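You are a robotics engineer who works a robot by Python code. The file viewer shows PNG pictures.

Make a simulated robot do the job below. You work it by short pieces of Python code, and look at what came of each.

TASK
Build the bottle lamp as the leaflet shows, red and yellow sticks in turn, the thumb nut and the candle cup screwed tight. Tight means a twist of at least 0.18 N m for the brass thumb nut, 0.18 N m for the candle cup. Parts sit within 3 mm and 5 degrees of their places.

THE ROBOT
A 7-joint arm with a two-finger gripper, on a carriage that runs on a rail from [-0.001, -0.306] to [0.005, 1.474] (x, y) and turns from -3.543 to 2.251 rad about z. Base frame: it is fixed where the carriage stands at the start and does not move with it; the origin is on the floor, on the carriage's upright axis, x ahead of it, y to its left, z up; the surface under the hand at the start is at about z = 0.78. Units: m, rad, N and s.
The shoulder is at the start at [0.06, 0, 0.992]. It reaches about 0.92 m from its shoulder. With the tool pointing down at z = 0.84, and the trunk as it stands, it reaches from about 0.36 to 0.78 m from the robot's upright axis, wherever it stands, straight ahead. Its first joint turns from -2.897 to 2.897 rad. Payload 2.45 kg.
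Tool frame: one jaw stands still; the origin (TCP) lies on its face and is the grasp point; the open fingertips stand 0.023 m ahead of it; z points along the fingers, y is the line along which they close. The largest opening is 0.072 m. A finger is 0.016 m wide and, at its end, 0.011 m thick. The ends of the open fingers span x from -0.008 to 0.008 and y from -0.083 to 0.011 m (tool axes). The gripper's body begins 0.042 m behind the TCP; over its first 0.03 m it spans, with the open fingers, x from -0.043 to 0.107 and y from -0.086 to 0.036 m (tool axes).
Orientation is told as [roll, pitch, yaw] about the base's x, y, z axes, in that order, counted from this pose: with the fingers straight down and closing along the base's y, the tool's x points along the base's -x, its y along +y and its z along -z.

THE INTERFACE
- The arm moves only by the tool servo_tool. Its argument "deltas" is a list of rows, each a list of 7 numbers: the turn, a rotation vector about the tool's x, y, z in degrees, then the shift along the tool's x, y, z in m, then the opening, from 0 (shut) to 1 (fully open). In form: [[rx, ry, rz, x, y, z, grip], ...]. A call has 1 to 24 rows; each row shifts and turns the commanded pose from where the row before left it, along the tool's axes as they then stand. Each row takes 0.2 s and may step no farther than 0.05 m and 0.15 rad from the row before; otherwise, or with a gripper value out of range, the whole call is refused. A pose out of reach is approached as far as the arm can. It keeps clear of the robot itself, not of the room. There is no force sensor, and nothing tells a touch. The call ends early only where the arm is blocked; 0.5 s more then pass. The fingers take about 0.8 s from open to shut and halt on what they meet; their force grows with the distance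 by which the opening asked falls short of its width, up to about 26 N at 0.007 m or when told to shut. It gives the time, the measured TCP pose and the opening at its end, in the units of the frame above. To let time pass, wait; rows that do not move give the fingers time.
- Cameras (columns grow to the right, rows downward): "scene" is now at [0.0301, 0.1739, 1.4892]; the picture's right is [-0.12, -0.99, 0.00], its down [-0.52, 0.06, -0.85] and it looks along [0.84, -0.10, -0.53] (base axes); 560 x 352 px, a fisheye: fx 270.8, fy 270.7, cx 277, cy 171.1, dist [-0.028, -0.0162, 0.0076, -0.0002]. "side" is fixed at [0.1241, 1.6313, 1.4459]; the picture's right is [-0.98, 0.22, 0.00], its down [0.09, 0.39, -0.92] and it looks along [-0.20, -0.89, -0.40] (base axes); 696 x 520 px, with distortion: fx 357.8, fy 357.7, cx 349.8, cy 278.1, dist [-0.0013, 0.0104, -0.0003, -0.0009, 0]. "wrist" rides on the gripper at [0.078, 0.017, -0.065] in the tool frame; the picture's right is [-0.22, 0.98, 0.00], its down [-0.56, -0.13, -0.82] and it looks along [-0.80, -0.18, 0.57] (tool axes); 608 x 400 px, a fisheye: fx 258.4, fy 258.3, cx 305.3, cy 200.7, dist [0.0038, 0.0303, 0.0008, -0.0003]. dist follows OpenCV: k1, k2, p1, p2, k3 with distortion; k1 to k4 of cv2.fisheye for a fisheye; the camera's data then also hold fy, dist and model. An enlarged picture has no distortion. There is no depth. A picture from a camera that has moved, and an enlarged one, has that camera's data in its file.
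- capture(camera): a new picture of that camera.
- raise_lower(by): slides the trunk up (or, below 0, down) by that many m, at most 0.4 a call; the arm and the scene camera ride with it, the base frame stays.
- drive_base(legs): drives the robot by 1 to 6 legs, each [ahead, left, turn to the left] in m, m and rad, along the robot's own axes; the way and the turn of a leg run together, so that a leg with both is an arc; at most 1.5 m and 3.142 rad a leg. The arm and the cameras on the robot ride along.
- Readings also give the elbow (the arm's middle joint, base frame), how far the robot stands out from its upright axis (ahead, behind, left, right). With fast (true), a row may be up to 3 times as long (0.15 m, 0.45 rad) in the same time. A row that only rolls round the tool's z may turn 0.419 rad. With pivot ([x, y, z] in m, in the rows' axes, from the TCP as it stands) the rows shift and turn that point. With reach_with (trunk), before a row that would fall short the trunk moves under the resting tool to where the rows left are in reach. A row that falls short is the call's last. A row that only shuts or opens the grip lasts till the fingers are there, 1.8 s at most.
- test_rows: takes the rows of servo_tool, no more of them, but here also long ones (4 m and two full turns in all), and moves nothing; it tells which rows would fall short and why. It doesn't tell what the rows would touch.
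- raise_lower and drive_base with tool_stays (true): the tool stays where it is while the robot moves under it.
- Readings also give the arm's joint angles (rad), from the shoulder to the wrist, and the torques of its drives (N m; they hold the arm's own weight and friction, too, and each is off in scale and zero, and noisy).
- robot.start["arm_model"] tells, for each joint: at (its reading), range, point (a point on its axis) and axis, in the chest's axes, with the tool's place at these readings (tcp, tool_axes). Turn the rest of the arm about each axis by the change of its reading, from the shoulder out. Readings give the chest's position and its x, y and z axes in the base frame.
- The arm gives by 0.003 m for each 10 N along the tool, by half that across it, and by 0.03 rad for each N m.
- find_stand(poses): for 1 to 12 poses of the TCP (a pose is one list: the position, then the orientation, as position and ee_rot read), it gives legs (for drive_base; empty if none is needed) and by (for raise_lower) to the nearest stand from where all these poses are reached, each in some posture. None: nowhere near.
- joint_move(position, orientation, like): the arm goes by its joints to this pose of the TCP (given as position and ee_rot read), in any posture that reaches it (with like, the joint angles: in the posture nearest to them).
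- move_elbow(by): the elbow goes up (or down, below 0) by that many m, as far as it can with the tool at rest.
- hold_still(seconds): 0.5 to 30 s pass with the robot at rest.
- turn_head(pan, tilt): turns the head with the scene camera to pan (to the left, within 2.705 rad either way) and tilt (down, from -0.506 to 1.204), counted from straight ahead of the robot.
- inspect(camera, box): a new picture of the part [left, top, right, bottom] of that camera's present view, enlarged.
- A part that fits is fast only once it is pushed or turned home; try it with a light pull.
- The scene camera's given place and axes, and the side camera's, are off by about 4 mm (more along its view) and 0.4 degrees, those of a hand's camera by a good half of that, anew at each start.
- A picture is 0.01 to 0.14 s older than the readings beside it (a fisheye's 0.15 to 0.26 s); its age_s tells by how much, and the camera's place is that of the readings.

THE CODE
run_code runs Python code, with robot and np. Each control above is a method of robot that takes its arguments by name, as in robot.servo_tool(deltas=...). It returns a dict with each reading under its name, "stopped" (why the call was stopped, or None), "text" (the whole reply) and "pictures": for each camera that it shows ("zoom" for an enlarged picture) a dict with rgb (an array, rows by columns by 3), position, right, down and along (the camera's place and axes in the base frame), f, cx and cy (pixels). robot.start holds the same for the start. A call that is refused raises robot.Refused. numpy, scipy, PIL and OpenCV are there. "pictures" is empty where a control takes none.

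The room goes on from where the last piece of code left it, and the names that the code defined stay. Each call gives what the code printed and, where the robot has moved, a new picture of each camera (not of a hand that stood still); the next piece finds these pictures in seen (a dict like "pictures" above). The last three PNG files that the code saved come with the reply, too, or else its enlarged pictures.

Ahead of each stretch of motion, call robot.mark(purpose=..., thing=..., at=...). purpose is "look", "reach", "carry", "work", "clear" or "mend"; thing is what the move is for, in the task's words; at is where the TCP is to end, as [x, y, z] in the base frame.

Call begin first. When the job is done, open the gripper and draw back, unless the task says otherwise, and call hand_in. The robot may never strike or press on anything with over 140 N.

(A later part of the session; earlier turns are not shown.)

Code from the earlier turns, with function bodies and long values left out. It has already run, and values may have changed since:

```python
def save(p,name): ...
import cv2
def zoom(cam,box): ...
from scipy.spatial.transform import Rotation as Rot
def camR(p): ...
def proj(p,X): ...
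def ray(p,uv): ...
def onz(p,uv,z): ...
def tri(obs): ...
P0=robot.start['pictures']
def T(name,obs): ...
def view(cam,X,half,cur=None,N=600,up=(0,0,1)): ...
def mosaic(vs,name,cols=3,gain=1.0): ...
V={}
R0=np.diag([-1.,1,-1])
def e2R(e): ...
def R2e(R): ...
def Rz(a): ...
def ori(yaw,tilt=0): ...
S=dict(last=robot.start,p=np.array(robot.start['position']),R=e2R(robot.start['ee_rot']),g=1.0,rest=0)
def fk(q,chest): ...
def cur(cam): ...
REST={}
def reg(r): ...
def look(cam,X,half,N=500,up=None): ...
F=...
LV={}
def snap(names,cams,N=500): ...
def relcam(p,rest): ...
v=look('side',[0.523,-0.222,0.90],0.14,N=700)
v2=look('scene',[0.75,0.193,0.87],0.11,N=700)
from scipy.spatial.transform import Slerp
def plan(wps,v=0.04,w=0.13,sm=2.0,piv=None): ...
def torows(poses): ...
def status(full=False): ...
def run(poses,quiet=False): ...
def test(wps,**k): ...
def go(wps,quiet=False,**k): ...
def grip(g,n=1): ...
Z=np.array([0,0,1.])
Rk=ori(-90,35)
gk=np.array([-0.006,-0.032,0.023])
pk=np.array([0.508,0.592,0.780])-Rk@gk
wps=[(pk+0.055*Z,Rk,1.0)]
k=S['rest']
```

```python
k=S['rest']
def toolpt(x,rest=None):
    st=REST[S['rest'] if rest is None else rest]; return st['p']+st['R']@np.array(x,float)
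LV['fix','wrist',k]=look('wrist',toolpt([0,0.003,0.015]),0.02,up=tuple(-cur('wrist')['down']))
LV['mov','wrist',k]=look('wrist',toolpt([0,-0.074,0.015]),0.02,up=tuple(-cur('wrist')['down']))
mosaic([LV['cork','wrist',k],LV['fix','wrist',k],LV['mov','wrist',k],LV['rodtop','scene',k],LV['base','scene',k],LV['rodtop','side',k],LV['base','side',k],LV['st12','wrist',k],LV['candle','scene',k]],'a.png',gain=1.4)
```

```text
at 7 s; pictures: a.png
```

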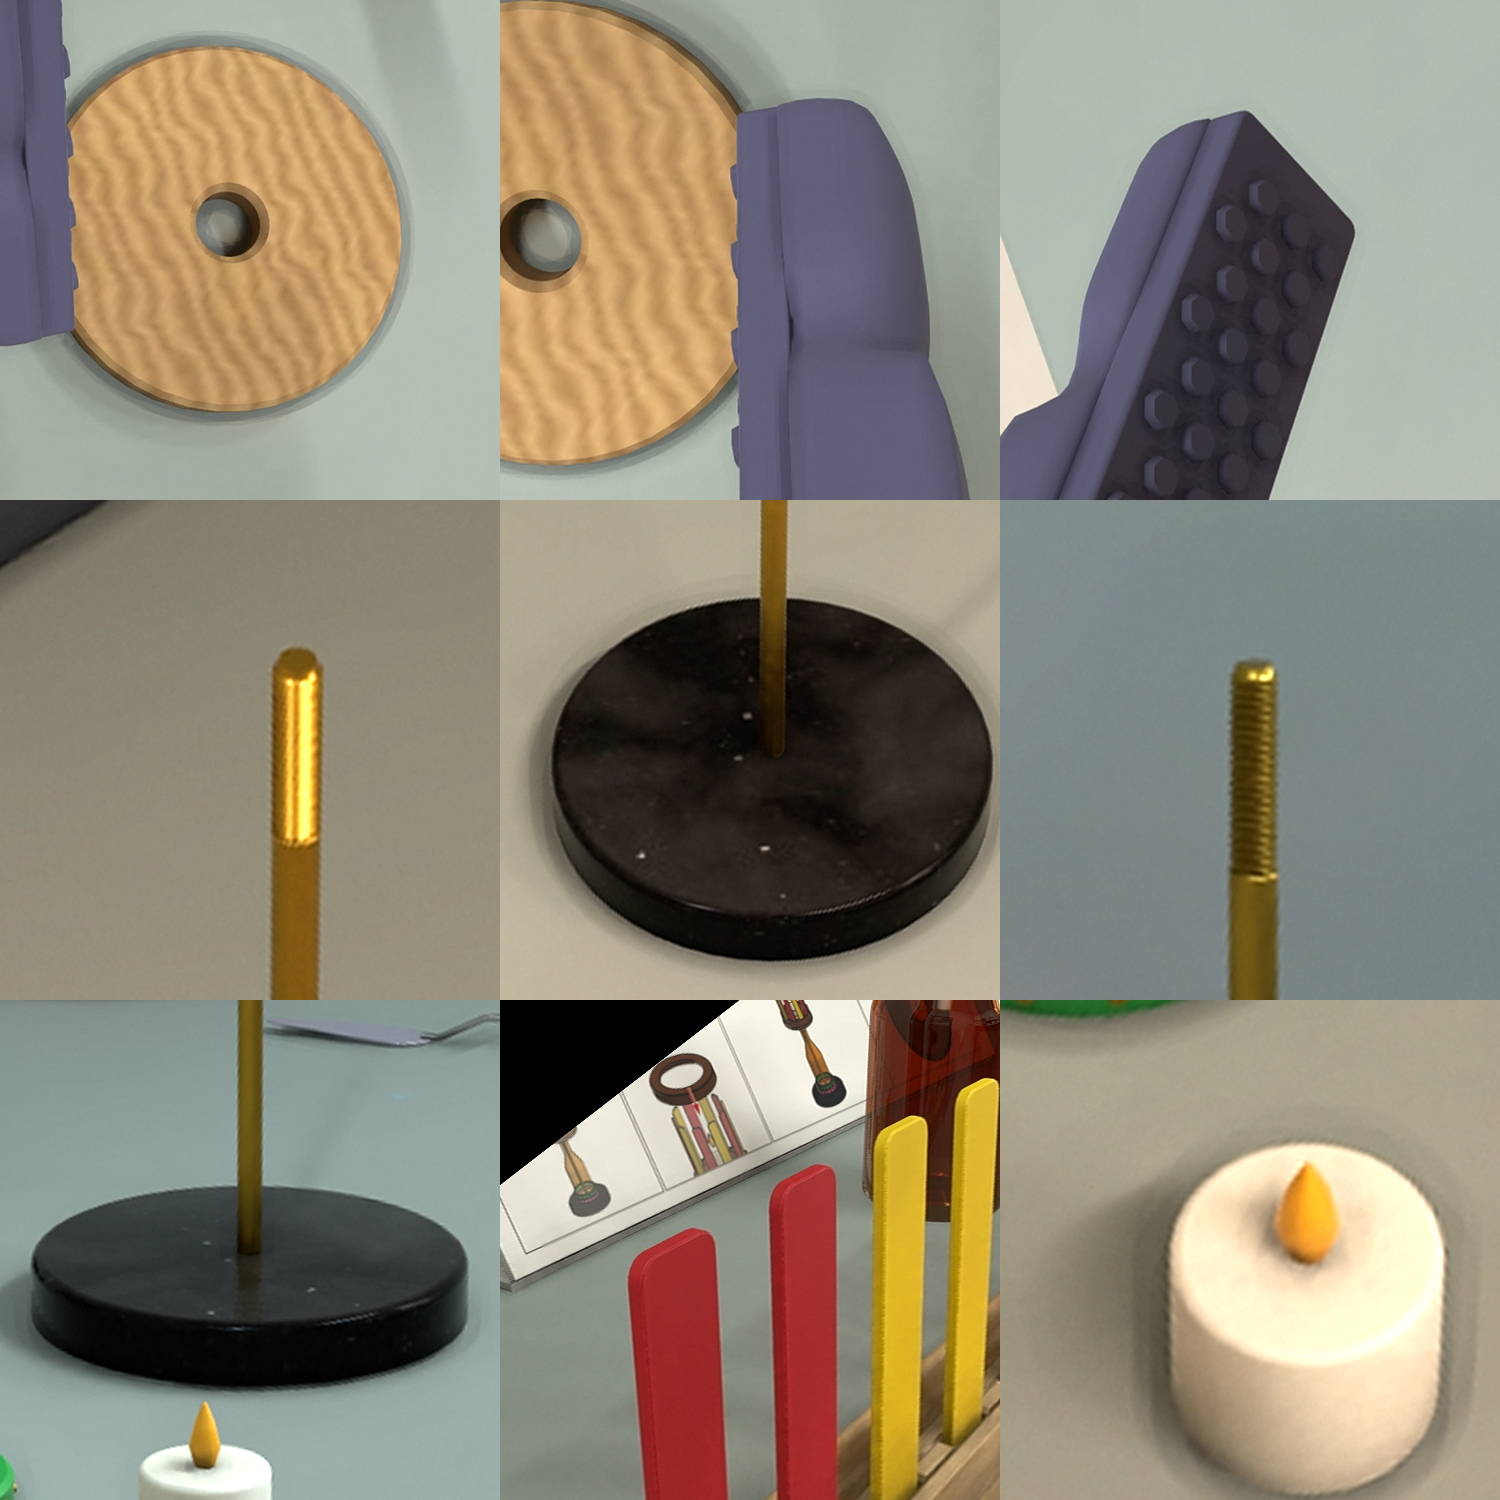

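```python
from scipy.optimize import least_squares
from scipy.sparse import lil_matrix
MT=np.array([0.0777,0.0175,-0.0648])
u,_,vt=np.linalg.svd(np.array([[-0.2169,0.9762,0.],[-0.5593,-0.1244,-0.8196],[-0.8,-0.1778,0.573]])); MR=u@vt
def orth(M): u,_,vt=np.linalg.svd(M); return u@vt
def ex(r): return cv2.Rodrigues(np.asarray(r,float))[0]
def lg(R): return Rot.from_matrix(R).as_rotvec()
OBS=[]; TOBS=[]
SG={}   # scene group by rest
def sgroup(rest): return max(g for g in SGS if g<=rest)
SGS=[0,2]
def dcam(v,uv): return v['Rc']@ray(v,uv)[0]
def ob(name,v,uv,sig=1.2):
    OBS.append(dict(n=name,cam=v['cam'],rest=v['rest'],d=dcam(v,uv),sig=max(sig/v['f'],0.00025),pc=v['position'],Rc=orth(v['Rc'])))
def prior_pose(rest,extra=None):
    st=REST[rest]; ps=[st['p']]; Rs=[st['R']]
    if extra is not None:
        Rt=orth(extra[1]).T@MR; ps.append(extra[0]-Rt@MT); Rs.append(Rt)
    return np.mean(ps,0),Rot.from_matrix(Rs).mean().as_matrix()
CAL=dict(wrist=np.zeros(6),side=np.zeros(6),scene=np.zeros(6)); PT={}; POSE={}; SPOSE={}
def wcam(p,R,c=None):
    c=CAL['wrist'] if c is None else c
    return p+R@(MT+c[:3]), ex(c[3:])@MR@R.T
def ba(show=True):
    names=sorted({o['n'] for o in OBS}); rests=sorted({o['rest'] for o in OBS if o['cam']=='wrist'}); groups=sorted({sgroup(o['rest']) for o in OBS if o['cam']=='scene'})
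    pri={r:prior_pose(r,[(o['pc'],o['Rc']) for o in OBS if o['cam']=='wrist' and o['rest']==r][0]) for r in rests}
    gp={}
    for g in groups:
        oo={o['rest']:o for o in OBS if o['cam']=='scene' and sgroup(o['rest'])==g}.values()
        gp[g]=(np.mean([o['pc'] for o in oo],0),orth(np.mean([o['Rc'] for o in oo],0)))
    for n in names:
        if n not in PT:
            A=np.eye(3)*1e-4; b=1e-4*np.array([0.5,0,0.8])
            for o in OBS:
                if o['n']==n: d=o['Rc'].T@o['d']; M=np.eye(3)-np.outer(d,d); A=A+M; b=b+M@o['pc']
            PT[n]=np.linalg.solve(A,b)
    i0=20; ir={r:i0+6*i for i,r in enumerate(rests)}; i0+=6*len(rests); ig={g:i0+6*i for i,g in enumerate(groups)}; i0+=6*len(groups); ip={n:i0+3*i for i,n in enumerate(names)}; i0+=3*len(names)
    x0=np.zeros(i0); x0[:6]=CAL['wrist']; x0[6:12]=CAL['side']; x0[12:18]=CAL['scene']
    for n in names: x0[ip[n]:ip[n]+3]=PT[n]
    sd=(P0['side']['position'],orth(camR(P0['side'])))
    def cams(x):
        C={}
        for r in rests:
            e=x[ir[r]:ir[r]+6]; C['wrist',r]=wcam(pri[r][0]+e[:3],ex(e[3:])@pri[r][1],x[:6])
        for g in groups:
            e=x[ig[g]:ig[g]+6]; C['scene',g]=(gp[g][0]+e[:3]+gp[g][1].T@x[12:15],ex(e[3:])@ex(x[15:18])@gp[g][1])
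        C['side',0]=(sd[0]+x[6:9],ex(x[9:12])@sd[1]); return C
    keys=[(o['cam'],o['rest'] if o['cam']=='wrist' else sgroup(o['rest']) if o['cam']=='scene' else 0) for o in OBS]
    Dd=np.array([o['d'] for o in OBS]); sg=np.array([o['sig'] for o in OBS]); ii=np.array([ip[o['n']] for o in OBS])
    def resid(x,raw=False):
        C=cams(x); X=x[ii[:,None]+np.arange(3)]
        c=np.einsum('nij,nj->ni',np.array([C[k][1] for k in keys]),X-np.array([C[k][0] for k in keys])); ds=np.linalg.norm(c,axis=1)
        e=c/ds[:,None]-Dd
        if raw: return np.linalg.norm(e,axis=1)*ds
        out=[(e/np.hypot(sg,0.0001/ds)[:,None]).ravel(),x[:3]/0.0025,x[3:6]/0.004,x[6:9]/0.005,x[9:12]/0.007,x[12:15]/0.005,x[15:18]/0.007,[x[18]/0.001,x[19]/0.0005]]
        for r in rests: out+= [x[ir[r]:ir[r]+3]/0.0005,x[ir[r]+3:ir[r]+6]/0.0008]
        for g in groups: out+= [x[ig[g]:ig[g]+3]/0.0008,x[ig[g]+3:ig[g]+6]/0.001]
        pc,Rc=wcam(np.zeros(3),np.eye(3),x[:6])
        for sx,w,d in TOBS:
            X=np.array([sx*(0.008+x[18]),(0.0004+x[19]) if w is None else -w-0.0004-x[19],0.023]); c=Rc@(X-pc); ds=np.linalg.norm(c); out.append((c/ds-d)*ds/0.0003)
        return np.concatenate(out)
    s=least_squares(resid,x0,x_scale=0.001,loss='soft_l1',f_scale=2.5); x=s.x
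    CAL.update(wrist=x[:6].copy(),side=x[6:12].copy(),scene=x[12:18].copy())
    cov=np.sqrt(np.diag(np.linalg.pinv(s.jac.T@s.jac)))
    for r in rests: e=x[ir[r]:ir[r]+6]; POSE[r]=(pri[r][0]+e[:3],ex(e[3:])@pri[r][1])
    C=cams(x)
    for g in groups: SPOSE[g]=C['scene',g]
    SPOSE['side']=C['side',0]
    for n in names: PT[n]=x[ip[n]:ip[n]+3].copy()
    e=resid(x,True)*1000
    if show:
        print('cost',2*s.cost,'n',len(s.fun),'wrist',np.round(x[:6]*1000,2),'+-',np.round(cov[:6]*1000,2),'pad',np.round(x[18:20]*1000,2))
        print('side',np.round(x[6:12]*1000,1),'scene',np.round(x[12:18]*1000,1))
        for n in names:
            if show is True or n in show: print(n,PT[n],'+-',np.round(cov[ip[n]:ip[n]+3]*1000,1),[(o['cam'][:2]+str(o['rest']),round(float(ee),2)) for o,ee in zip(OBS,e) if o['n']==n])
def fixv(v,tool=False):
    "the view with the calibrated camera pose (in the tool frame if tool)"
    if v['cam']=='wrist':
        if tool: pc,Rc=wcam(np.zeros(3),np.eye(3))
        else: pc,Rc=wcam(*(POSE[v['rest']] if v['rest'] in POSE else prior_pose(v['rest'],(v['position'],v['Rc']))))
    elif v['cam']=='side': pc,Rc=SPOSE['side']
    else:
        g=sgroup(v['rest'])
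        pc,Rc=SPOSE[g] if g in SPOSE else (v['position']+v['Rc'].T@CAL['scene'][:3],ex(CAL['scene'][3:])@orth(v['Rc']))
    M=Rc.T@orth(v['Rc']); w=dict(v); w['position']=pc
    for a in ('right','down','along'): w[a]=M@v[a]
    return w
for n,key,uv in [('cork','cork',(242.5,244.5)),('nut','nut',(247,262.5)),('cap','cap',(269,239)),('flame','candle',(262,147)),('dish','dish',(242.5,264.5)),('rod','rodtop',(251.5,139)),('sp1','base',(214,230)),('sp2','base',(228,261)),('sp3','base',(302,320)),('sp4','base',(188,355)),('mouth','mouth',(231,283))]: ob(n,LV[key,'wrist',2],uv)
for n,key,uv in [('cork','cork',(251,235.5)),('nut','nut',(222,249)),('cap','cap',(251.5,246)),('flame','candle',(247,152)),('dish','dish',(243.5,258.5)),('rod','rodtop',(240.5,132.5)),('sp1','base',(212,229)),('sp2','base',(220,260)),('sp3','base',(283,323)),('sp4','base',(161,352))]: ob(n,LV[key,'wrist',0],uv)
for n,key,uv in [('cork','cork',(220.5,215)),('nut','nut',(213,205)),('cap','cap',(220,188)),('flame','candle',(226,76)),('dish','dish',(224,228))]: ob(n,V[key,'side'],uv)
for n,key,uv in [('cork','cork',(235,217)),('nut','nut',(241,221)),('cap','cap',(266,212)),('flame','candle',(257,127)),('dish','dish',(230,226))]: ob(n,V[key,'scene'],uv)
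ob('cork',LV['cork','wrist',3],(230,223))
ob('rod',LV['rodtop','scene',3],(298,161)); ob('rod',LV['rodtop','side',3],(254,163)); ob('flame',LV['candle','scene',3],(309,162))
for n,uv in [('sp1',(247,216)),('sp2',(238,258)),('sp3',(265,348)),('sp4',(141,355))]: ob(n,LV['base','scene',3],uv)
for n,uv in [('sp1',(207,242)),('sp2',(230,261)),('sp3',(311,290)),('sp4',(212,313))]: ob(n,LV['base','side',3],uv)
ob('mouth',LV['bottle','scene',2],(367,172),2); ob('mouth',V['bottle','side'],(374,144),2)
TOBS=[(1,None,dcam(LV['fix','wrist',3],(238,113))),(1,0.0721,dcam(LV['mov','wrist',3],(247,108))),(-1,0.0721,dcam(LV['mov','wrist',3],(357,228)))]
ba()
print(POSE[3][0],S['p'])
```

```text
cost 20.8386658345506 n 194 wrist [-0.61 -2.97  2.11  2.88 -0.16 -1.81] +- [0.72 0.6  0.65 2.61 1.86 2.08] pad [-0.36  0.2 ]
side [-1.8  1.1  2.7 -1.4 -0.   0.9] scene [-4.6  1.7  8.7  0.9  1.1  4.1]
cap [0.4211 0.1207 0.7985] +- [0.9 0.8 1.2] [('wr2', 0.03), ('wr0', 0.01), ('si0', 0.04), ('sc0', 0.03)]
cork [0.5084 0.588  0.7877] +- [0.6 0.5 1.4] [('wr2', 0.11), ('wr0', 0.13), ('si0', 0.1), ('sc0', 0.07), ('wr3', 0.03)]
dish [0.55   0.4496 0.7909] +- [0.7 0.5 1.4] [('wr2', 0.34), ('wr0', 0.29), ('si0', 0.16), ('sc0', 0.25)]
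flame [0.4851 0.0062 0.8325] +- [1.  1.  1.4] [('wr2', 0.11), ('wr0', 0.04), ('si0', 0.22), ('sc0', 0.08), ('sc3', 0.19)]
mouth [0.7479 0.1939 0.9457] +- [1.4 0.8 1.7] [('wr2', 0.12), ('sc2', 0.64), ('si0', 0.74)]
nut [0.4195 0.2059 0.7965] +- [0.8 0.7 1.2] [('wr2', 0.03), ('wr0', 0.02), ('si0', 0.24), ('sc0', 0.1)]
rod [ 0.5199 -0.2164  1.0099] +- [1.5 1.6 1.5] [('wr2', 0.08), ('wr0', 0.06), ('sc3', 0.12), ('si3', 0.38)]
sp1 [ 0.5346 -0.2209  0.8011] +- [1.6 1.9 1.9] [('wr2', 0.06), ('wr0', 0.12), ('sc3', 0.14), ('si3', 0.37)]
sp2 [ 0.5243 -0.2055  0.8011] +- [1.5 1.8 1.8] [('wr2', 0.18), ('wr0', 0.09), ('sc3', 0.08), ('si3', 0.36)]
sp3 [ 0.4929 -0.1835  0.8008] +- [1.4 1.7 1.8] [('wr2', 0.11), ('wr0', 0.07), ('sc3', 0.04), ('si3', 0.31)]
sp4 [ 0.5188 -0.1556  0.8009] +- [1.4 1.6 1.8] [('wr2', 0.04), ('wr0', 0.12), ('sc3', 0.14), ('si3', 0.05)]
[0.5424 0.584  0.8582] [0.54   0.5837 0.8573]
at 7 s; pictures: none, as the robot has not moved
```

```python
def ortho(w,C,half,res=0.0002,ax=((1,0,0),(0,1,0))):
    n=int(round(half/res)); g=np.arange(-n,n+1)*res; gx,gy=np.meshgrid(g,g)
    X=np.array(C,float)+gx.reshape(-1,1)*np.array(ax[0])-gy.reshape(-1,1)*np.array(ax[1])
    u=proj(w,X).astype(np.float32).reshape(2*n+1,2*n+1,2)
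    return cv2.remap(w['rgb'],u[...,0],u[...,1],cv2.INTER_CUBIC)
def match(vref,v,C,half=0.006,search=0.002,res=0.0001,ax=((1,0,0),(0,1,0))):
    a=ortho(fixv(vref),C,half,res,ax).astype(np.float32).mean(2); b=ortho(fixv(v),C,half+search,res,ax).astype(np.float32).mean(2)
    f=lambda m: cv2.GaussianBlur(m,(0,0),1.5)-cv2.GaussianBlur(m,(0,0),15)
    m=cv2.matchTemplate(f(b),f(a),cv2.TM_CCOEFF_NORMED); j,i=np.unravel_index(m.argmax(),m.shape); n=(m.shape[0]-1)/2
    if min(i,j)==0 or max(i,j)==m.shape[0]-1: return None,0
    di=0.5*(m[j,i-1]-m[j,i+1])/(m[j,i-1]-2*m[j,i]+m[j,i+1]); dj=0.5*(m[j-1,i]-m[j+1,i])/(m[j-1,i]-2*m[j,i]+m[j+1,i])
    X=np.array(C)+(i+di-n)*res*np.array(ax[0])-(j+dj-n)*res*np.array(ax[1])
    return proj(fixv(v),X)[0],m.max()
for i,a in enumerate([0,60,120,180,240,300]):
    C=PT['cork']+0.019*np.array([np.cos(np.radians(a)),np.sin(np.radians(a)),0]); vr=LV['cork','wrist',2]
    ob('ck%d'%i,vr,proj(fixv(vr),C)[0],0.6); PT['ck%d'%i]=C
    for v in [LV['cork','wrist',0],LV['cork','wrist',3],LV['cork','side',0],LV['cork','scene',0],LV['cork','scene',2]]:
        uv,sc=match(vr,v,C)
        if sc>0.7: ob('ck%d'%i,v,uv,0.6)
ba(show=['cork','ck0','ck3','rod'])
def basis(n):
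    n=np.array(n,float); n/=np.linalg.norm(n); a=np.cross([0,1,0] if abs(n[1])<0.9 else [1,0,0],n); a/=np.linalg.norm(a); return a,np.cross(n,a),n
def circ(C,r,n=(0,0,1),ang=None):
    a,b,n=basis(n); t=np.radians(np.arange(0,360,4) if ang is None else np.array(ang,float))
    return np.array(C)+r*(np.outer(np.cos(t),a)+np.outer(np.sin(t),b))
def draw(w,curves,gain=1.3,col=(255,0,0)):
    im=np.clip(w['rgb']*gain,0,255).astype(np.uint8).copy()
    for c in curves:
        for u in proj(w,c):
            if np.abs(u).max()<5000: cv2.circle(im,(int(round(u[0]*16)),int(round(u[1]*16))),12,col,-1,cv2.LINE_AA,4)
    return im
ims=[draw(fixv(v),[circ(PT['cork']-0.0007*Z,0.029),circ(PT['cork']-0.006*Z,0.029),circ(PT['cork']-0.001*Z,0.005)]) for v in [LV['cork','wrist',3],LV['cork','wrist',0],LV['cork','side',0]]]
mosaic(ims,'a.png')
p,R=POSE[3]; print('cork in tool',R.T@(PT['cork']-p),'up',R.T@Z)
```

```text
cost 28.737572988404192 n 302 wrist [-0.67 -3.08  2.22  2.82 -0.41 -1.58] +- [0.7  0.56 0.62 2.53 1.69 1.74] pad [-0.36  0.16]
side [-1.7  1.1  1.6 -2.1  0.   1.1] scene [-4.3  2.1 10.2  1.1  1.3  4.3]
ck0 [0.5272 0.5878 0.7877] +- [0.6 0.5 1.3] [('wr2', 0.03), ('wr0', 0.07), ('wr3', 0.08), ('si0', 0.08), ('sc0', 0.07), ('sc2', 0.03)]
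ck3 [0.4892 0.5878 0.7877] +- [0.6 0.5 1.2] [('wr2', 0.02), ('wr0', 0.01), ('wr3', 0.04), ('si0', 0.03), ('sc0', 0.09), ('sc2', 0.03)]
cork [0.5083 0.588  0.7874] +- [0.6 0.5 1.2] [('wr2', 0.08), ('wr0', 0.05), ('si0', 0.14), ('sc0', 0.18), ('wr3', 0.16)]
rod [ 0.5198 -0.2156  1.01  ] +- [1.5 1.4 1.4] [('wr2', 0.11), ('wr0', 0.06), ('sc3', 0.18), ('si3', 0.33)]
cork in tool [-0.0374 -0.0338  0.0604] up [ 0.5717 -0.0038 -0.8204]
at 7 s; pictures: a.png
```

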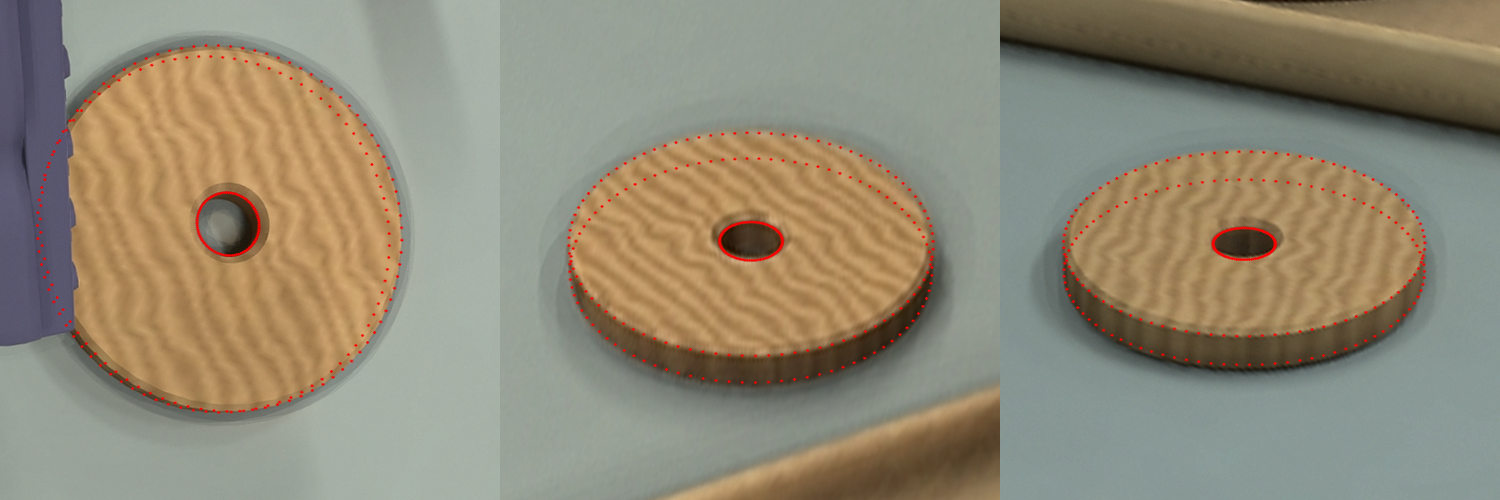

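```python
def est(rest=None):
    k=S['rest'] if rest is None else rest
    if k in POSE: return POSE[k]
    c=cur('wrist'); return prior_pose(k,(c['position'],camR(c)))
def cmd(pd,Rd,e=None):
    "command that should bring the tool to the true pose pd,Rd, from the present offset"
    p,R=est() if e is None else e
    return S['p']+(pd-p), Rd@R.T@S['R']
gk=np.array([-0.0068,-0.0305,0.0239])
pd=np.array([*PT['cork'][:2],0.782])-Rk@gk
pc,Rc=cmd(pd,Rk)
robot.mark(purpose='reach',thing='cork disc',at=list(pd))
go([(pc+0.02*Z,Rc,0.95),(pc,Rc,0.95,0.012)],v=0.025)
k=S['rest']; snap(['cork'],['wrist','side','scene'])
v=LV['cork','wrist',k]
for i in range(6):
    uv,sc=match(LV['cork','wrist',3],v,PT['ck%d'%i])
    if sc>0.7: ob('ck%d'%i,v,uv,0.6)
ba(show=['cork'])
p,R=POSE[k]; print('cork top in tool',R.T@(PT['cork']-p),'corner z',(p+R@[-0.008,0,0.023])[2],(p+R@[-0.008,-0.06,0.023])[2])
mosaic([LV['cork',c,k] for c in ['wrist','side','scene']],'a.png',gain=1.3)
```

```text
rest 4 t 8.1 pos [0.5365 0.5811 0.8049] meas-cmd mm [0.  1.6 0.3] rot err deg [ 0.05 -0.06 -0.02] w 0.0679 stopped None
   q [-0.433, 1.183, 0.279, 1.471, 0.885, 0.377, 1.061] tq [0.13, -26.69, 1.8, -5.12, 0.39, 0.36, 0.16] chest z 1.0919
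cost 45.72401554236713 n 320 wrist [-0.43 -2.77  1.76  1.24  0.1  -0.26] +- [0.69 0.55 0.61 2.46 1.68 1.68] pad [-0.31  0.31]
side [-2.   4.5  0.8 -3.9 -0.3  2.5] scene [-4.4  0.9  9.2  2.6  1.3  5.4]
cork [0.5077 0.5887 0.7862] +- [0.5 0.5 1.1] [('wr2', 0.08), ('wr0', 0.05), ('si0', 0.14), ('sc0', 0.18), ('wr3', 0.15)]
cork top in tool [-0.0048 -0.0298  0.0211] corner z 0.7829478346754304 0.7827065025688594
at 8 s; pictures: scene, wrist, side, a.png
```

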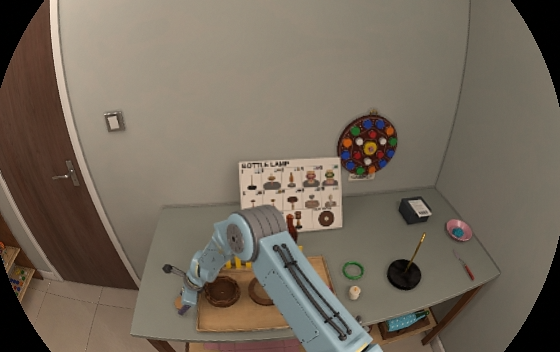

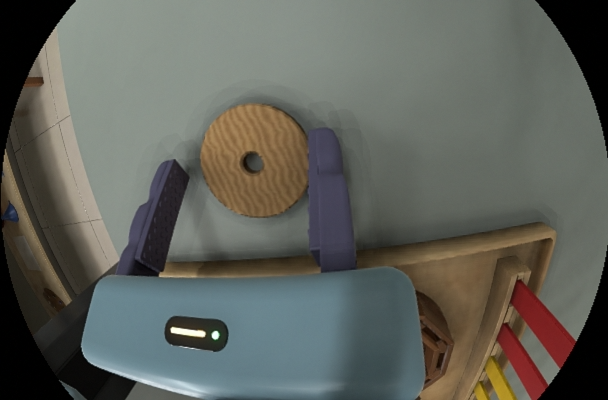

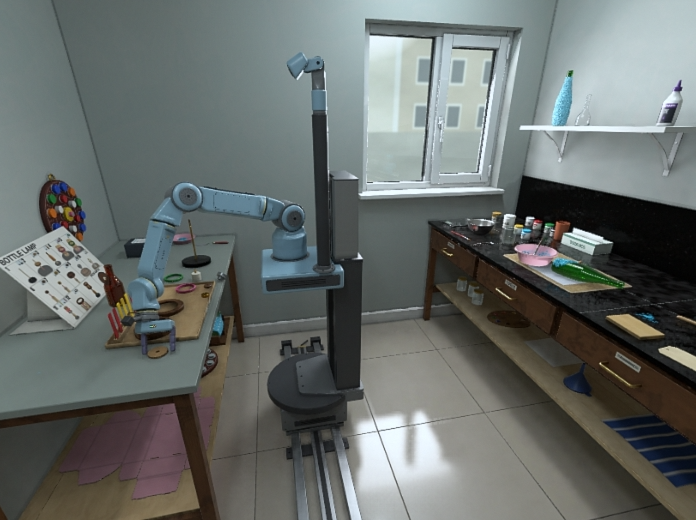

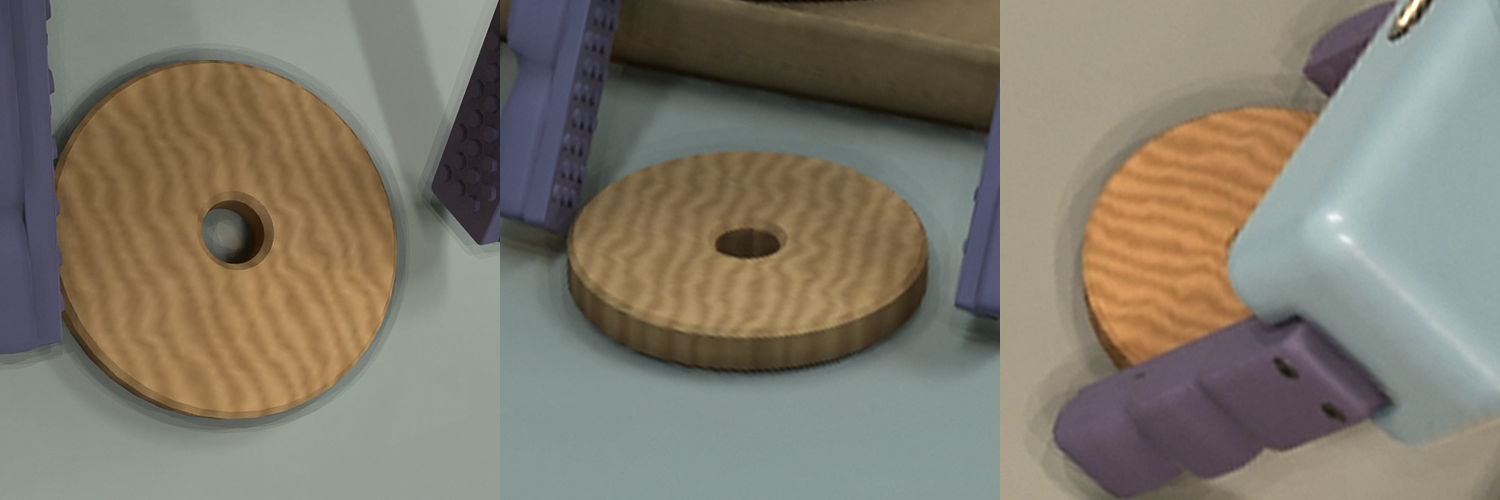

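```python
p1=S['p']-0.0015*Z
run([(p1,S['R'],0.86),(p1,S['R'],0.74),(p1,S['R'],0.74)])
robot.mark(purpose='carry',thing='cork disc',at=list(p1+0.05*Z))
go([(p1+0.05*Z,S['R'],None)],v=0.025)
k=S['rest']; C=toolpt([-0.005,-0.029,0.02])
vs=[look(c,C,0.04) for c in ['wrist','side','scene']]; LV['corkh','wrist',k]=vs[0]
mosaic(vs,'a.png',gain=1.3)
```

```text
rest 5 t 9.0 pos [0.5369 0.5799 0.8037] meas-cmd mm [0.4 0.4 0.6] rot err deg [-0.01  0.03 -0.18] w 0.0582 stopped None
   q [-0.431, 1.187, 0.281, 1.471, 0.887, 0.375, 1.058] tq [0.2, -26.52, 2.06, -4.88, 0.27, 0.4, 0.11] chest z 1.0919
rest 6 t 10.4 pos [0.539  0.5788 0.8543] meas-cmd mm [ 2.5 -0.7  1.2] rot err deg [-0.01 -0.06 -0.25] w 0.0582 stopped None
   q [-0.457, 1.077, 0.232, 1.517, 0.855, 0.443, 1.114] tq [0.21, -26.27, 1.08, -6.19, 0.25, 0.5, 0.07] chest z 1.0919
at 10 s; pictures: scene, wrist, side, a.png
```

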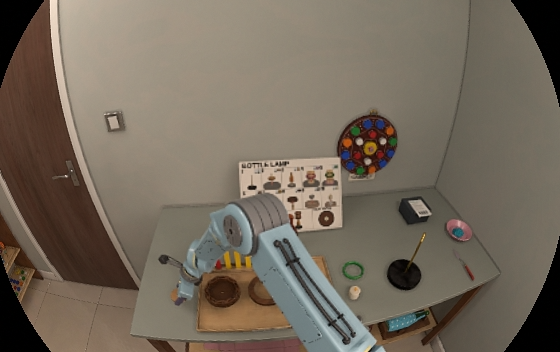

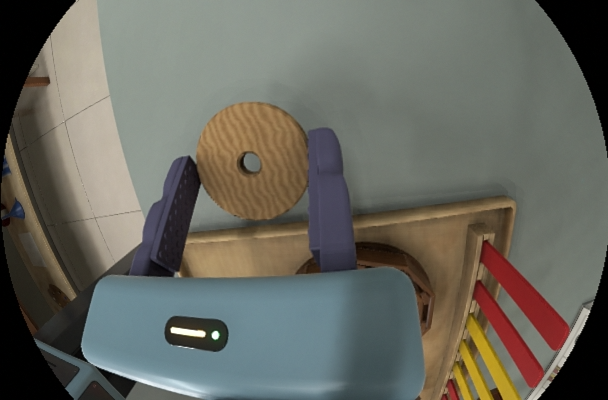

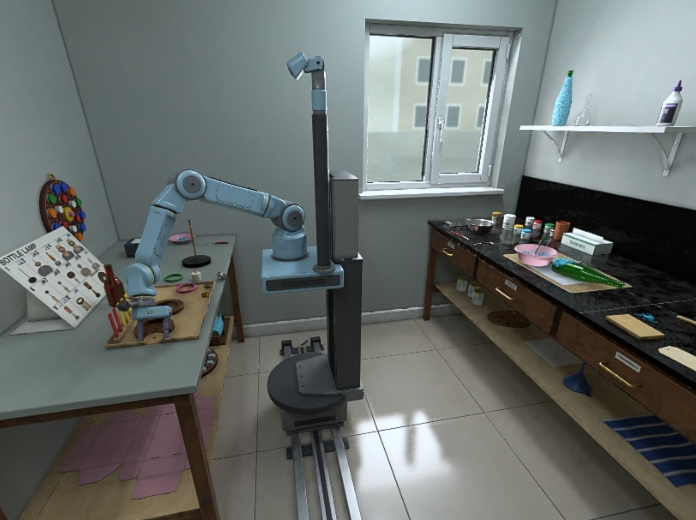

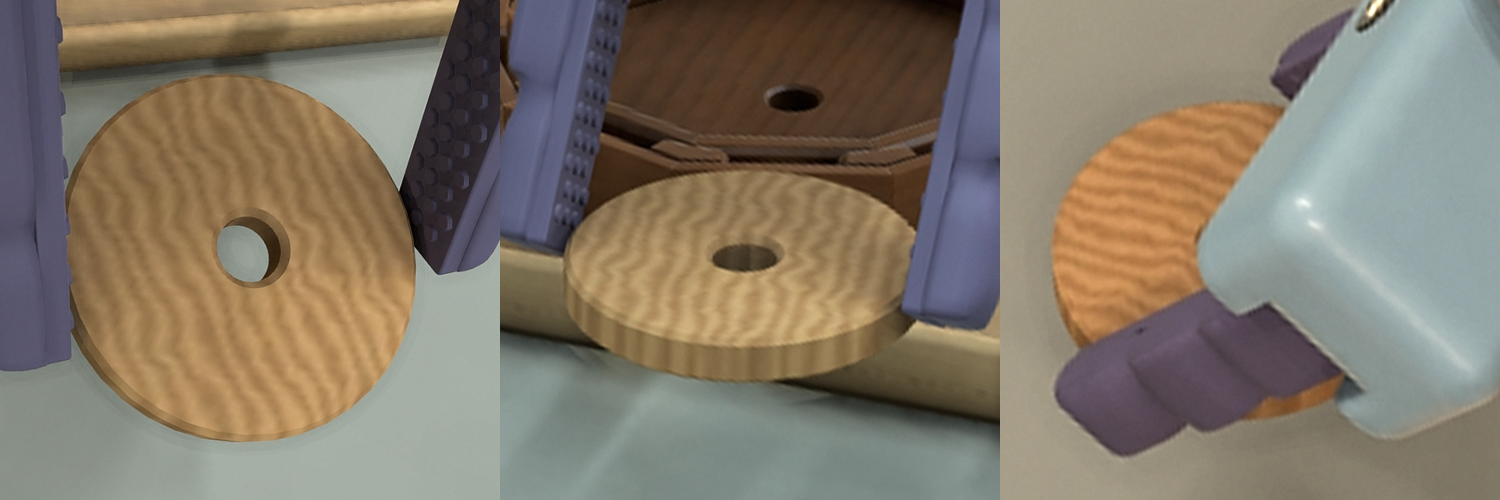

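```python
w=fixv(LV['corkh','wrist',6],tool=True)
d=ray(w,(252,248))[0]; up=Rk.T@Z
for h in [-0.0045,-0.004,-0.0035,-0.003]:
    t=((np.array([-0.008,0,0.023])@up-h)-w['position']@up)/(d@up); print(h,w['position']+t*d)
hk=np.array([-0.0038,-0.029,0.0202])
Rl=ori(-170,35)
ph=np.array([0.520,-0.216,1.035])-Rl@hk
pm=ph+np.array([-0.005,0.10,0.03])
robot.mark(purpose='carry',thing='cork disc',at=list(ph))
wps=[(np.array([0.53,0.40,0.97]),ori(-110,35),None),(pm,Rl,None)]
go(wps,v=0.045)
k=S['rest']
F['rodtop']=([0.520,-0.216,1.0],0.025); F['base']=([0.52,-0.216,0.80],0.08)
vs=snap(['rodtop','base','candle'],['wrist'])
mosaic(vs,'a.png',gain=1.3)
```

```text
-0.0045 [-0.0038 -0.0309  0.0204]
-0.004 [-0.0042 -0.0311  0.0208]
-0.0035 [-0.0046 -0.0313  0.0211]
-0.003 [-0.0049 -0.0315  0.0215]
rest 7 t 14.8 pos [ 0.5113 -0.1486  1.0831] meas-cmd mm [-0.4 -2.6 -0.6] rot err deg [0.26 0.15 0.14] w 0.0582 stopped None
   q [0.712, 0.468, -0.026, 1.902, 0.789, 0.696, 1.278] tq [-0.48, -18.95, -1.04, -6.39, 0.46, 0.26, 0.1] chest z 1.0921
at 15 s; pictures: scene, wrist, side, a.png
```

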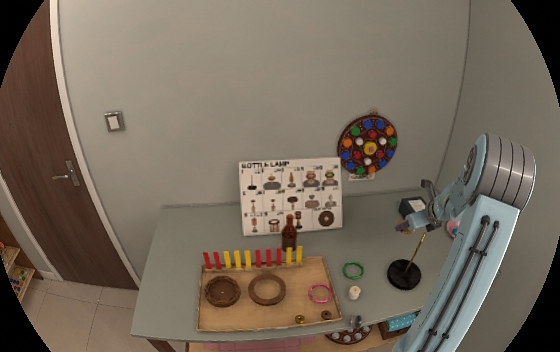

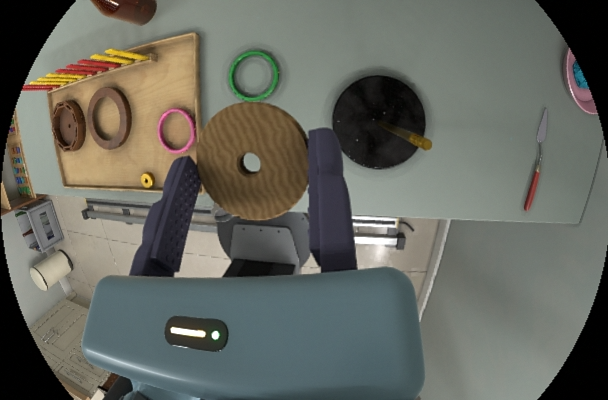

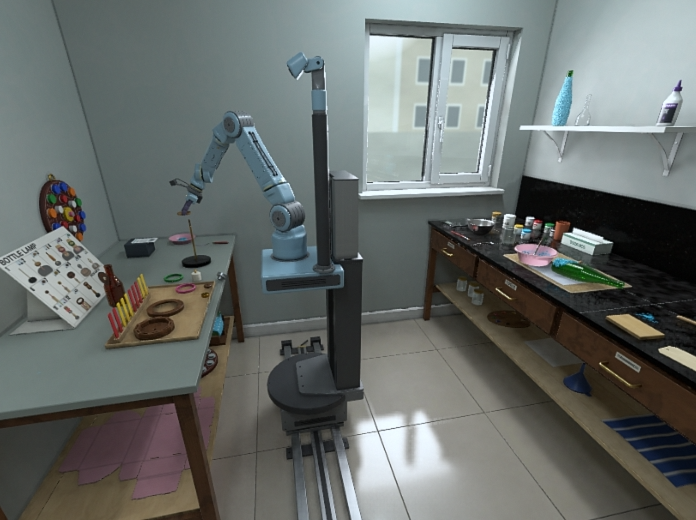

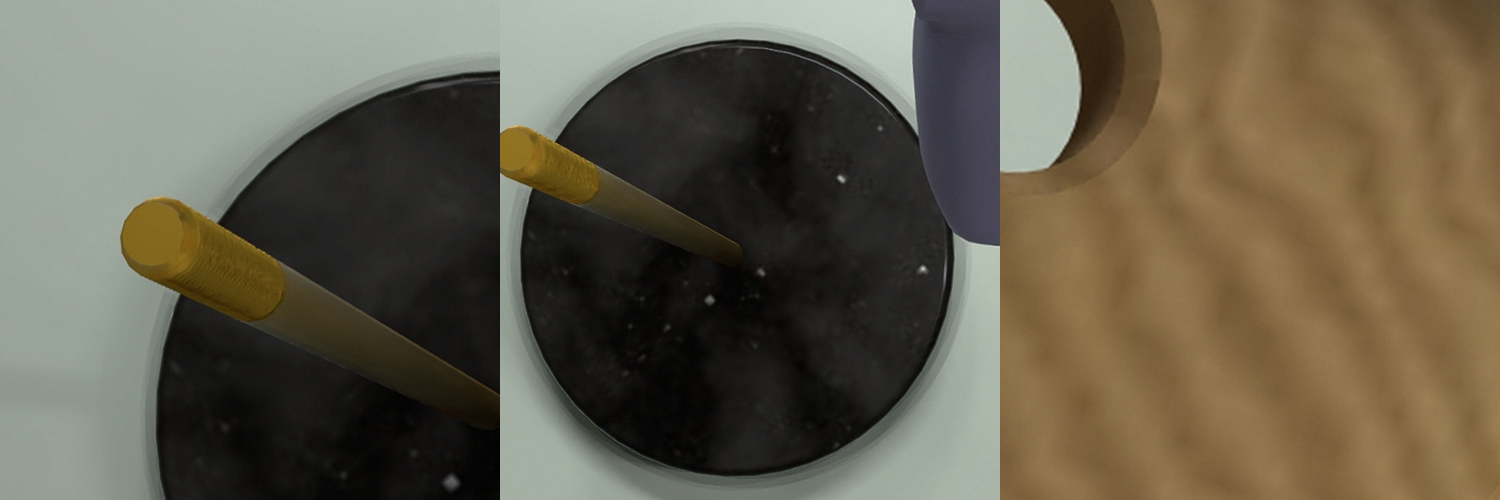

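```python
from scipy.ndimage import map_coordinates, gaussian_filter
def edges(w,X,Tn,rng=8,pol=0,sig=1.0):
    """X model points, Tn a nearby point along the curve; returns found edge pixels, normals, strengths"""
    u=proj(w,X); t=proj(w,Tn)-u; t/=np.linalg.norm(t,axis=1)[:,None]; nn=np.c_[t[:,1],-t[:,0]]
    if '_sm' not in w: w['_sm']=gaussian_filter(w['rgb'].astype(float),(sig,sig,0))
    s=np.arange(-rng,rng+0.01,0.25); pr=0
    for o in (-1.5,0,1.5):
        q=u[:,None,:]+s[None,:,None]*nn[:,None,:]+o*t[:,None,:]
        pr=pr+np.stack([map_coordinates(w['_sm'][...,c],[q[...,1],q[...,0]],order=1,mode='nearest') for c in range(3)],-1)/3
    g=np.gradient(pr,axis=1)*4; m=np.linalg.norm(g,axis=2) if pol==0 else np.maximum(pol*g.sum(2)/1.7,0)
    i=m.argmax(1); h,wd=w['rgb'].shape[:2]
    ok=(i>0)&(i<len(s)-1)&(u[:,0]>3)&(u[:,1]>3)&(u[:,0]<wd-4)&(u[:,1]<h-4)
    return u+s[i][:,None]*nn,nn,m.max(1)*ok
def fitm(ws,model,x0,free=None,rngs=(10,5,3),minS=2.0,prior=None):
    """model(x,i)-> list of (points, next points[, polarity]) for view i; fits x to the pictures' edges"""
    x=np.array(x0,float); free=list(range(len(x))) if free is None else free
    for rg in rngs:
        E=[[edges(w,c[0],c[1],rg,c[2] if len(c)>2 else 0) for c in model(x,i)] for i,w in enumerate(ws)]
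        def res(y):
            xx=x.copy(); xx[free]=y; o=[]
            for i,w in enumerate(ws):
                for c,(e,nn,m) in zip(model(xx,i),E[i]): o.append((((proj(w,c[0])-e)*nn).sum(1))[m>minS])
            if prior is not None: o.append(prior(xx))
            return np.concatenate(o)
        s=least_squares(res,x[free],x_scale=0.001,loss='cauchy',f_scale=0.8); x[free]=s.x
    return x,float(np.median(np.abs(s.fun))),len(s.fun)
def carc(C,r,n=(0,0,1),ang=None,pol=0):
    ang=np.arange(0,360,4.) if ang is None else np.array(ang,float)
    return circ(C,r,n,ang),circ(C,r,n,ang+0.5),pol
def facing(w,C,n,half=80,far=False,step=4):
    "angles of the arc that faces the camera (or away)"
    a,b,n=basis(n); d=w['position']-np.array(C); t=np.degrees(np.arctan2(d@b,d@a))+(180 if far else 0)
    return t+np.arange(-half,half+0.1,step)
k=7
ob('rod',LV['rodtop','wrist',k],(153,236))
for n,uv in [('sp1',(210,300)),('sp2',(261,272)),('sp3',(341,179)),('sp4',(423,269))]: ob(n,LV['base','wrist',k],uv)
vs=snap(['nut','dish','mouth','cap'],['wrist','scene'])
snap(['cup','pink','green','ring','st12','st34','st56','st78','st9a','candle'],['wrist','scene'])
ba(show=['rod','sp1','cork'])
vh=look('wrist',toolpt(hk),0.04); w=fixv(vh,tool=True)
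def mk(x,i):
    n=up+np.array([x[3],x[4],0])*10
    return [carc(x[:3]-0.0007*n,0.029,n,facing(w,x[:3],n,75,True)),carc(x[:3]-0.001*n,0.005,n,facing(w,x[:3],n,80,True)),carc(x[:3]-0.0007*n,0.029,n,np.r_[np.arange(-45,45,4),np.arange(135,225,4)])]
x,e,n=fitm([w],mk,[-0.0038,-0.0305,0.0202,0,0],free=[0,1,2]); print(x,e,n)
mosaic([draw(w,[c[0] for c in mk(x,0)])]+[vs[i] for i in (0,2,4,1,3)],'a.png',gain=1.1)
```

```text
cost 53.7476034712424 n 341 wrist [ 0.16 -2.62  1.75  4.3  -0.22  0.03] +- [0.42 0.36 0.47 0.98 1.05 1.41] pad [-0.24  0.44]
side [-4.6  5.9  1.4 -3.4  1.2  0.8] scene [-4.9  2.1  6.6 -0.7  0.4  6.3]
cork [0.5081 0.5887 0.7865] +- [0.4 0.5 0.8] [('wr2', 0.08), ('wr0', 0.05), ('si0', 0.14), ('sc0', 0.18), ('wr3', 0.15)]
rod [ 0.5205 -0.2185  1.0108] +- [0.6 0.7 0.9] [('wr2', 0.12), ('wr0', 0.13), ('sc3', 0.28), ('si3', 0.19), ('wr7', 0.09)]
sp1 [ 0.5355 -0.2233  0.8013] +- [0.6 0.8 1.2] [('wr2', 0.07), ('wr0', 0.11), ('sc3', 0.1), ('si3', 0.36), ('wr7', 0.04)]
[-0.0016 -0.0296  0.0179  0.      0.    ] 0.3909032976255784 122
at 15 s; pictures: a.png
```

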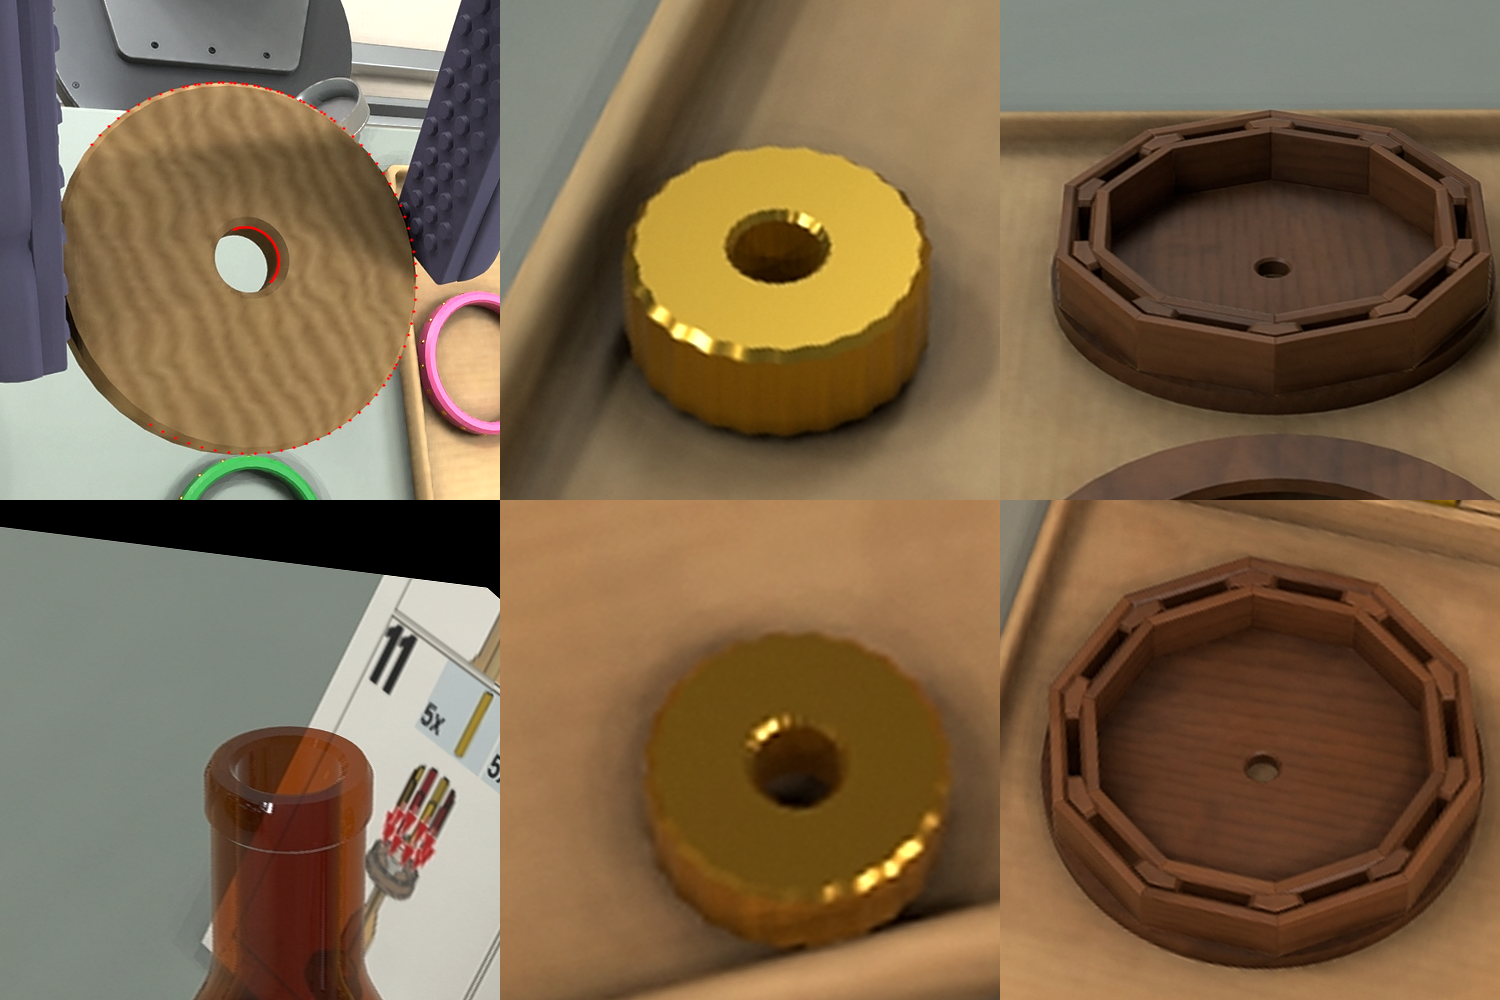

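```python
ob('nut',LV['nut','wrist',7],(278,246)); ob('dish',LV['dish','wrist',7],(272.5,267.5)); ob('mouth',LV['mouth','wrist',7],(289,262),2)
ob('nut',LV['nut','scene',7],(297,263)); ob('dish',LV['dish','scene',7],(262,267))
ba(show=['rod','cork','nut','dish','mouth'])
hk=np.array([-0.0027,-0.0295,0.019])
pd=PT['rod']+0.012*Z-Rl@hk
pc,Rc=cmd(pd,Rl)
go([(pc+np.array([0,0.01,0.022]),Rc,None),(pc,Rc,None,0.012)],v=0.03)
k=S['rest']; C=PT['rod']+0.005*Z
vs=[look('wrist',C,0.02),look('side',C,0.035),look('scene',C,0.035)]; vb=snap(['base','nut','dish'],['wrist'])
mosaic(vs,'a.png',gain=1.3)
```

```text
cost 76.80654314691557 n 356 wrist [ 0.07 -2.71  2.03  4.79 -0.89  2.27] +- [0.41 0.33 0.46 0.89 0.96 1.19] pad [-0.23  0.35]
side [-5.   7.2  0.  -5.1  1.6  1.8] scene [-4.4  1.6  7.2 -0.3  1.5  7.6]
cork [0.508  0.5885 0.7859] +- [0.4 0.5 0.7] [('wr2', 0.07), ('wr0', 0.05), ('si0', 0.12), ('sc0', 0.17), ('wr3', 0.15)]
dish [0.5503 0.4496 0.7896] +- [0.4 0.4 0.7] [('wr2', 0.56), ('wr0', 0.4), ('si0', 0.3), ('sc0', 0.26), ('wr7', 0.52), ('sc7', 0.29)]
mouth [0.7505 0.1931 0.9452] +- [0.6 0.5 0.7] [('wr2', 0.2), ('sc2', 0.99), ('si0', 0.84), ('wr7', 0.11)]
nut [0.4195 0.2047 0.7962] +- [0.3 0.4 0.7] [('wr2', 0.05), ('wr0', 0.02), ('si0', 0.21), ('sc0', 0.11), ('wr7', 0.02), ('sc7', 0.15)]
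rod [ 0.5209 -0.2179  1.0117] +- [0.5 0.7 0.8] [('wr2', 0.11), ('wr0', 0.08), ('sc3', 0.22), ('si3', 0.23), ('wr7', 0.06)]
rest 8 t 16.7 pos [ 0.5171 -0.2474  1.0415] meas-cmd mm [ 0.3 -1.1 -0. ] rot err deg [-0.06 -0.01 -0.03] w 0.0582 stopped None
   q [0.826, 0.674, -0.052, 1.663, 0.74, 0.805, 1.178] tq [-0.11, -22.51, -0.89, -6.96, 0.58, 0.31, 0.07] chest z 1.0921
at 17 s; pictures: scene, wrist, side, a.png
```

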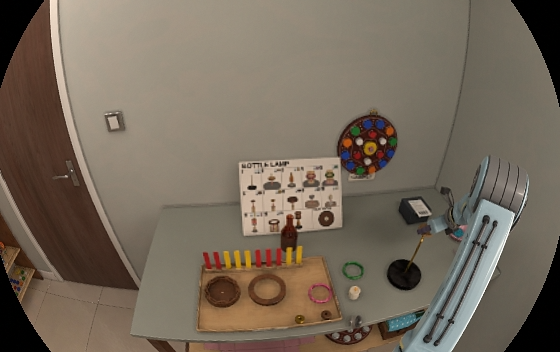

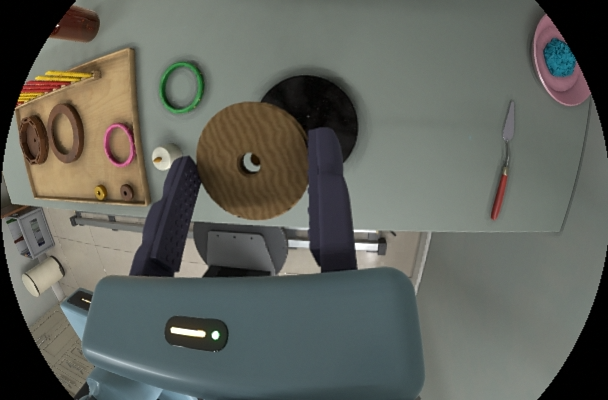

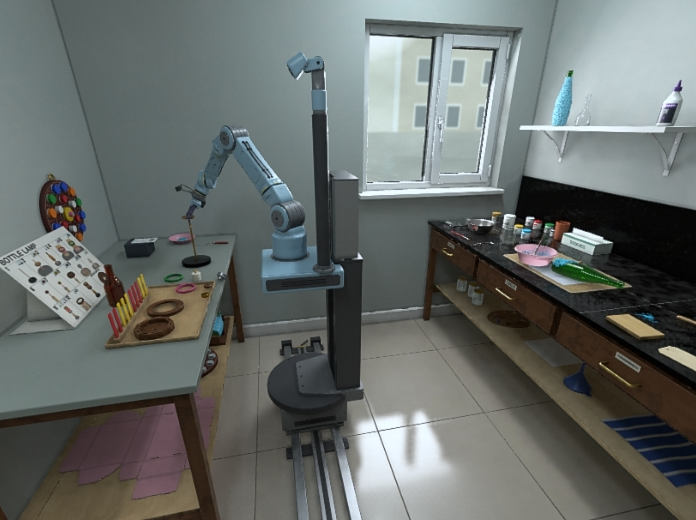

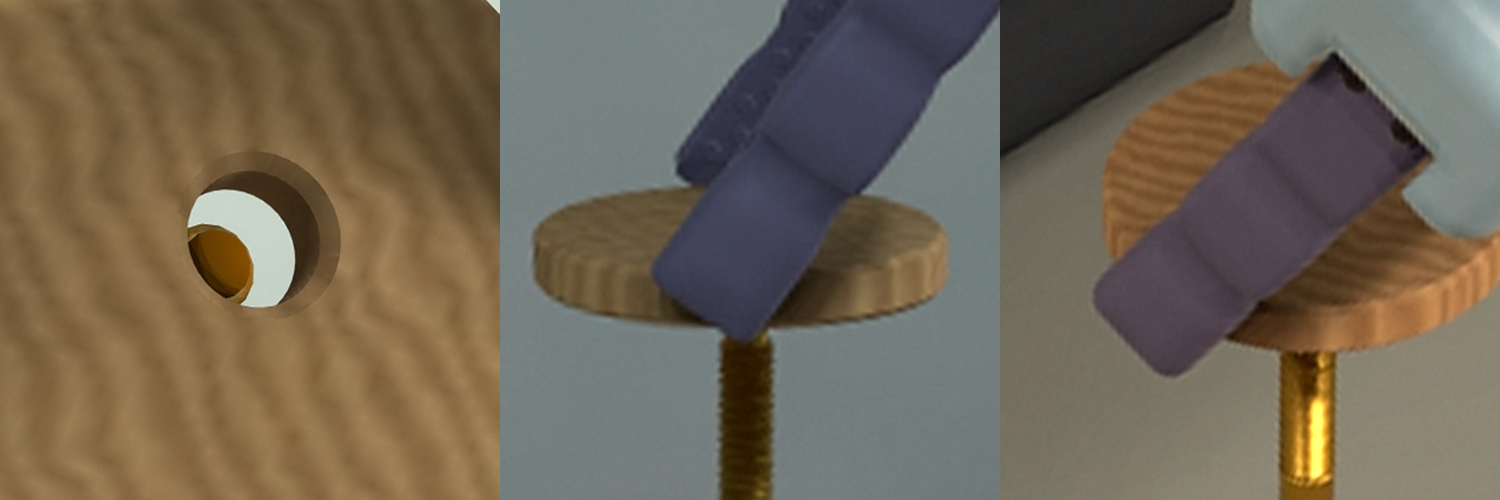

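```python
w=fixv(vs[0]); p,R=est()
for zc in [0.010,0.012,0.014]:
    a=onz(w,(260,235),PT['rod'][2]+zc)[0]; b=onz(w,(215,265),PT['rod'][2])[0]; print(zc,(b-a)[:2]*1000,R.T@(a-p))
print(vs[1]['right'],vs[2]['right'],b,PT['rod'])
print(np.linalg.solve(np.array([vs[1]['right'][:2],vs[2]['right'][:2]]),[0.8,-0.6]))
mosaic(vb,'a.png',gain=1.3)
```

```text
0.01 [ 0.1964 -0.5374] [-0.0043 -0.0311  0.0207]
0.012 [-0.2583  0.1782] [-0.0028 -0.0303  0.0193]
0.014 [-0.713   0.8937] [-0.0014 -0.0295  0.0178]
[-0.9777 -0.2098  0.    ] [-0.7402 -0.6724  0.    ] [ 0.5209 -0.2164  1.0117] [ 0.5209 -0.2179  1.0117]
[-1.3219  2.3473]
at 17 s; pictures: a.png
```

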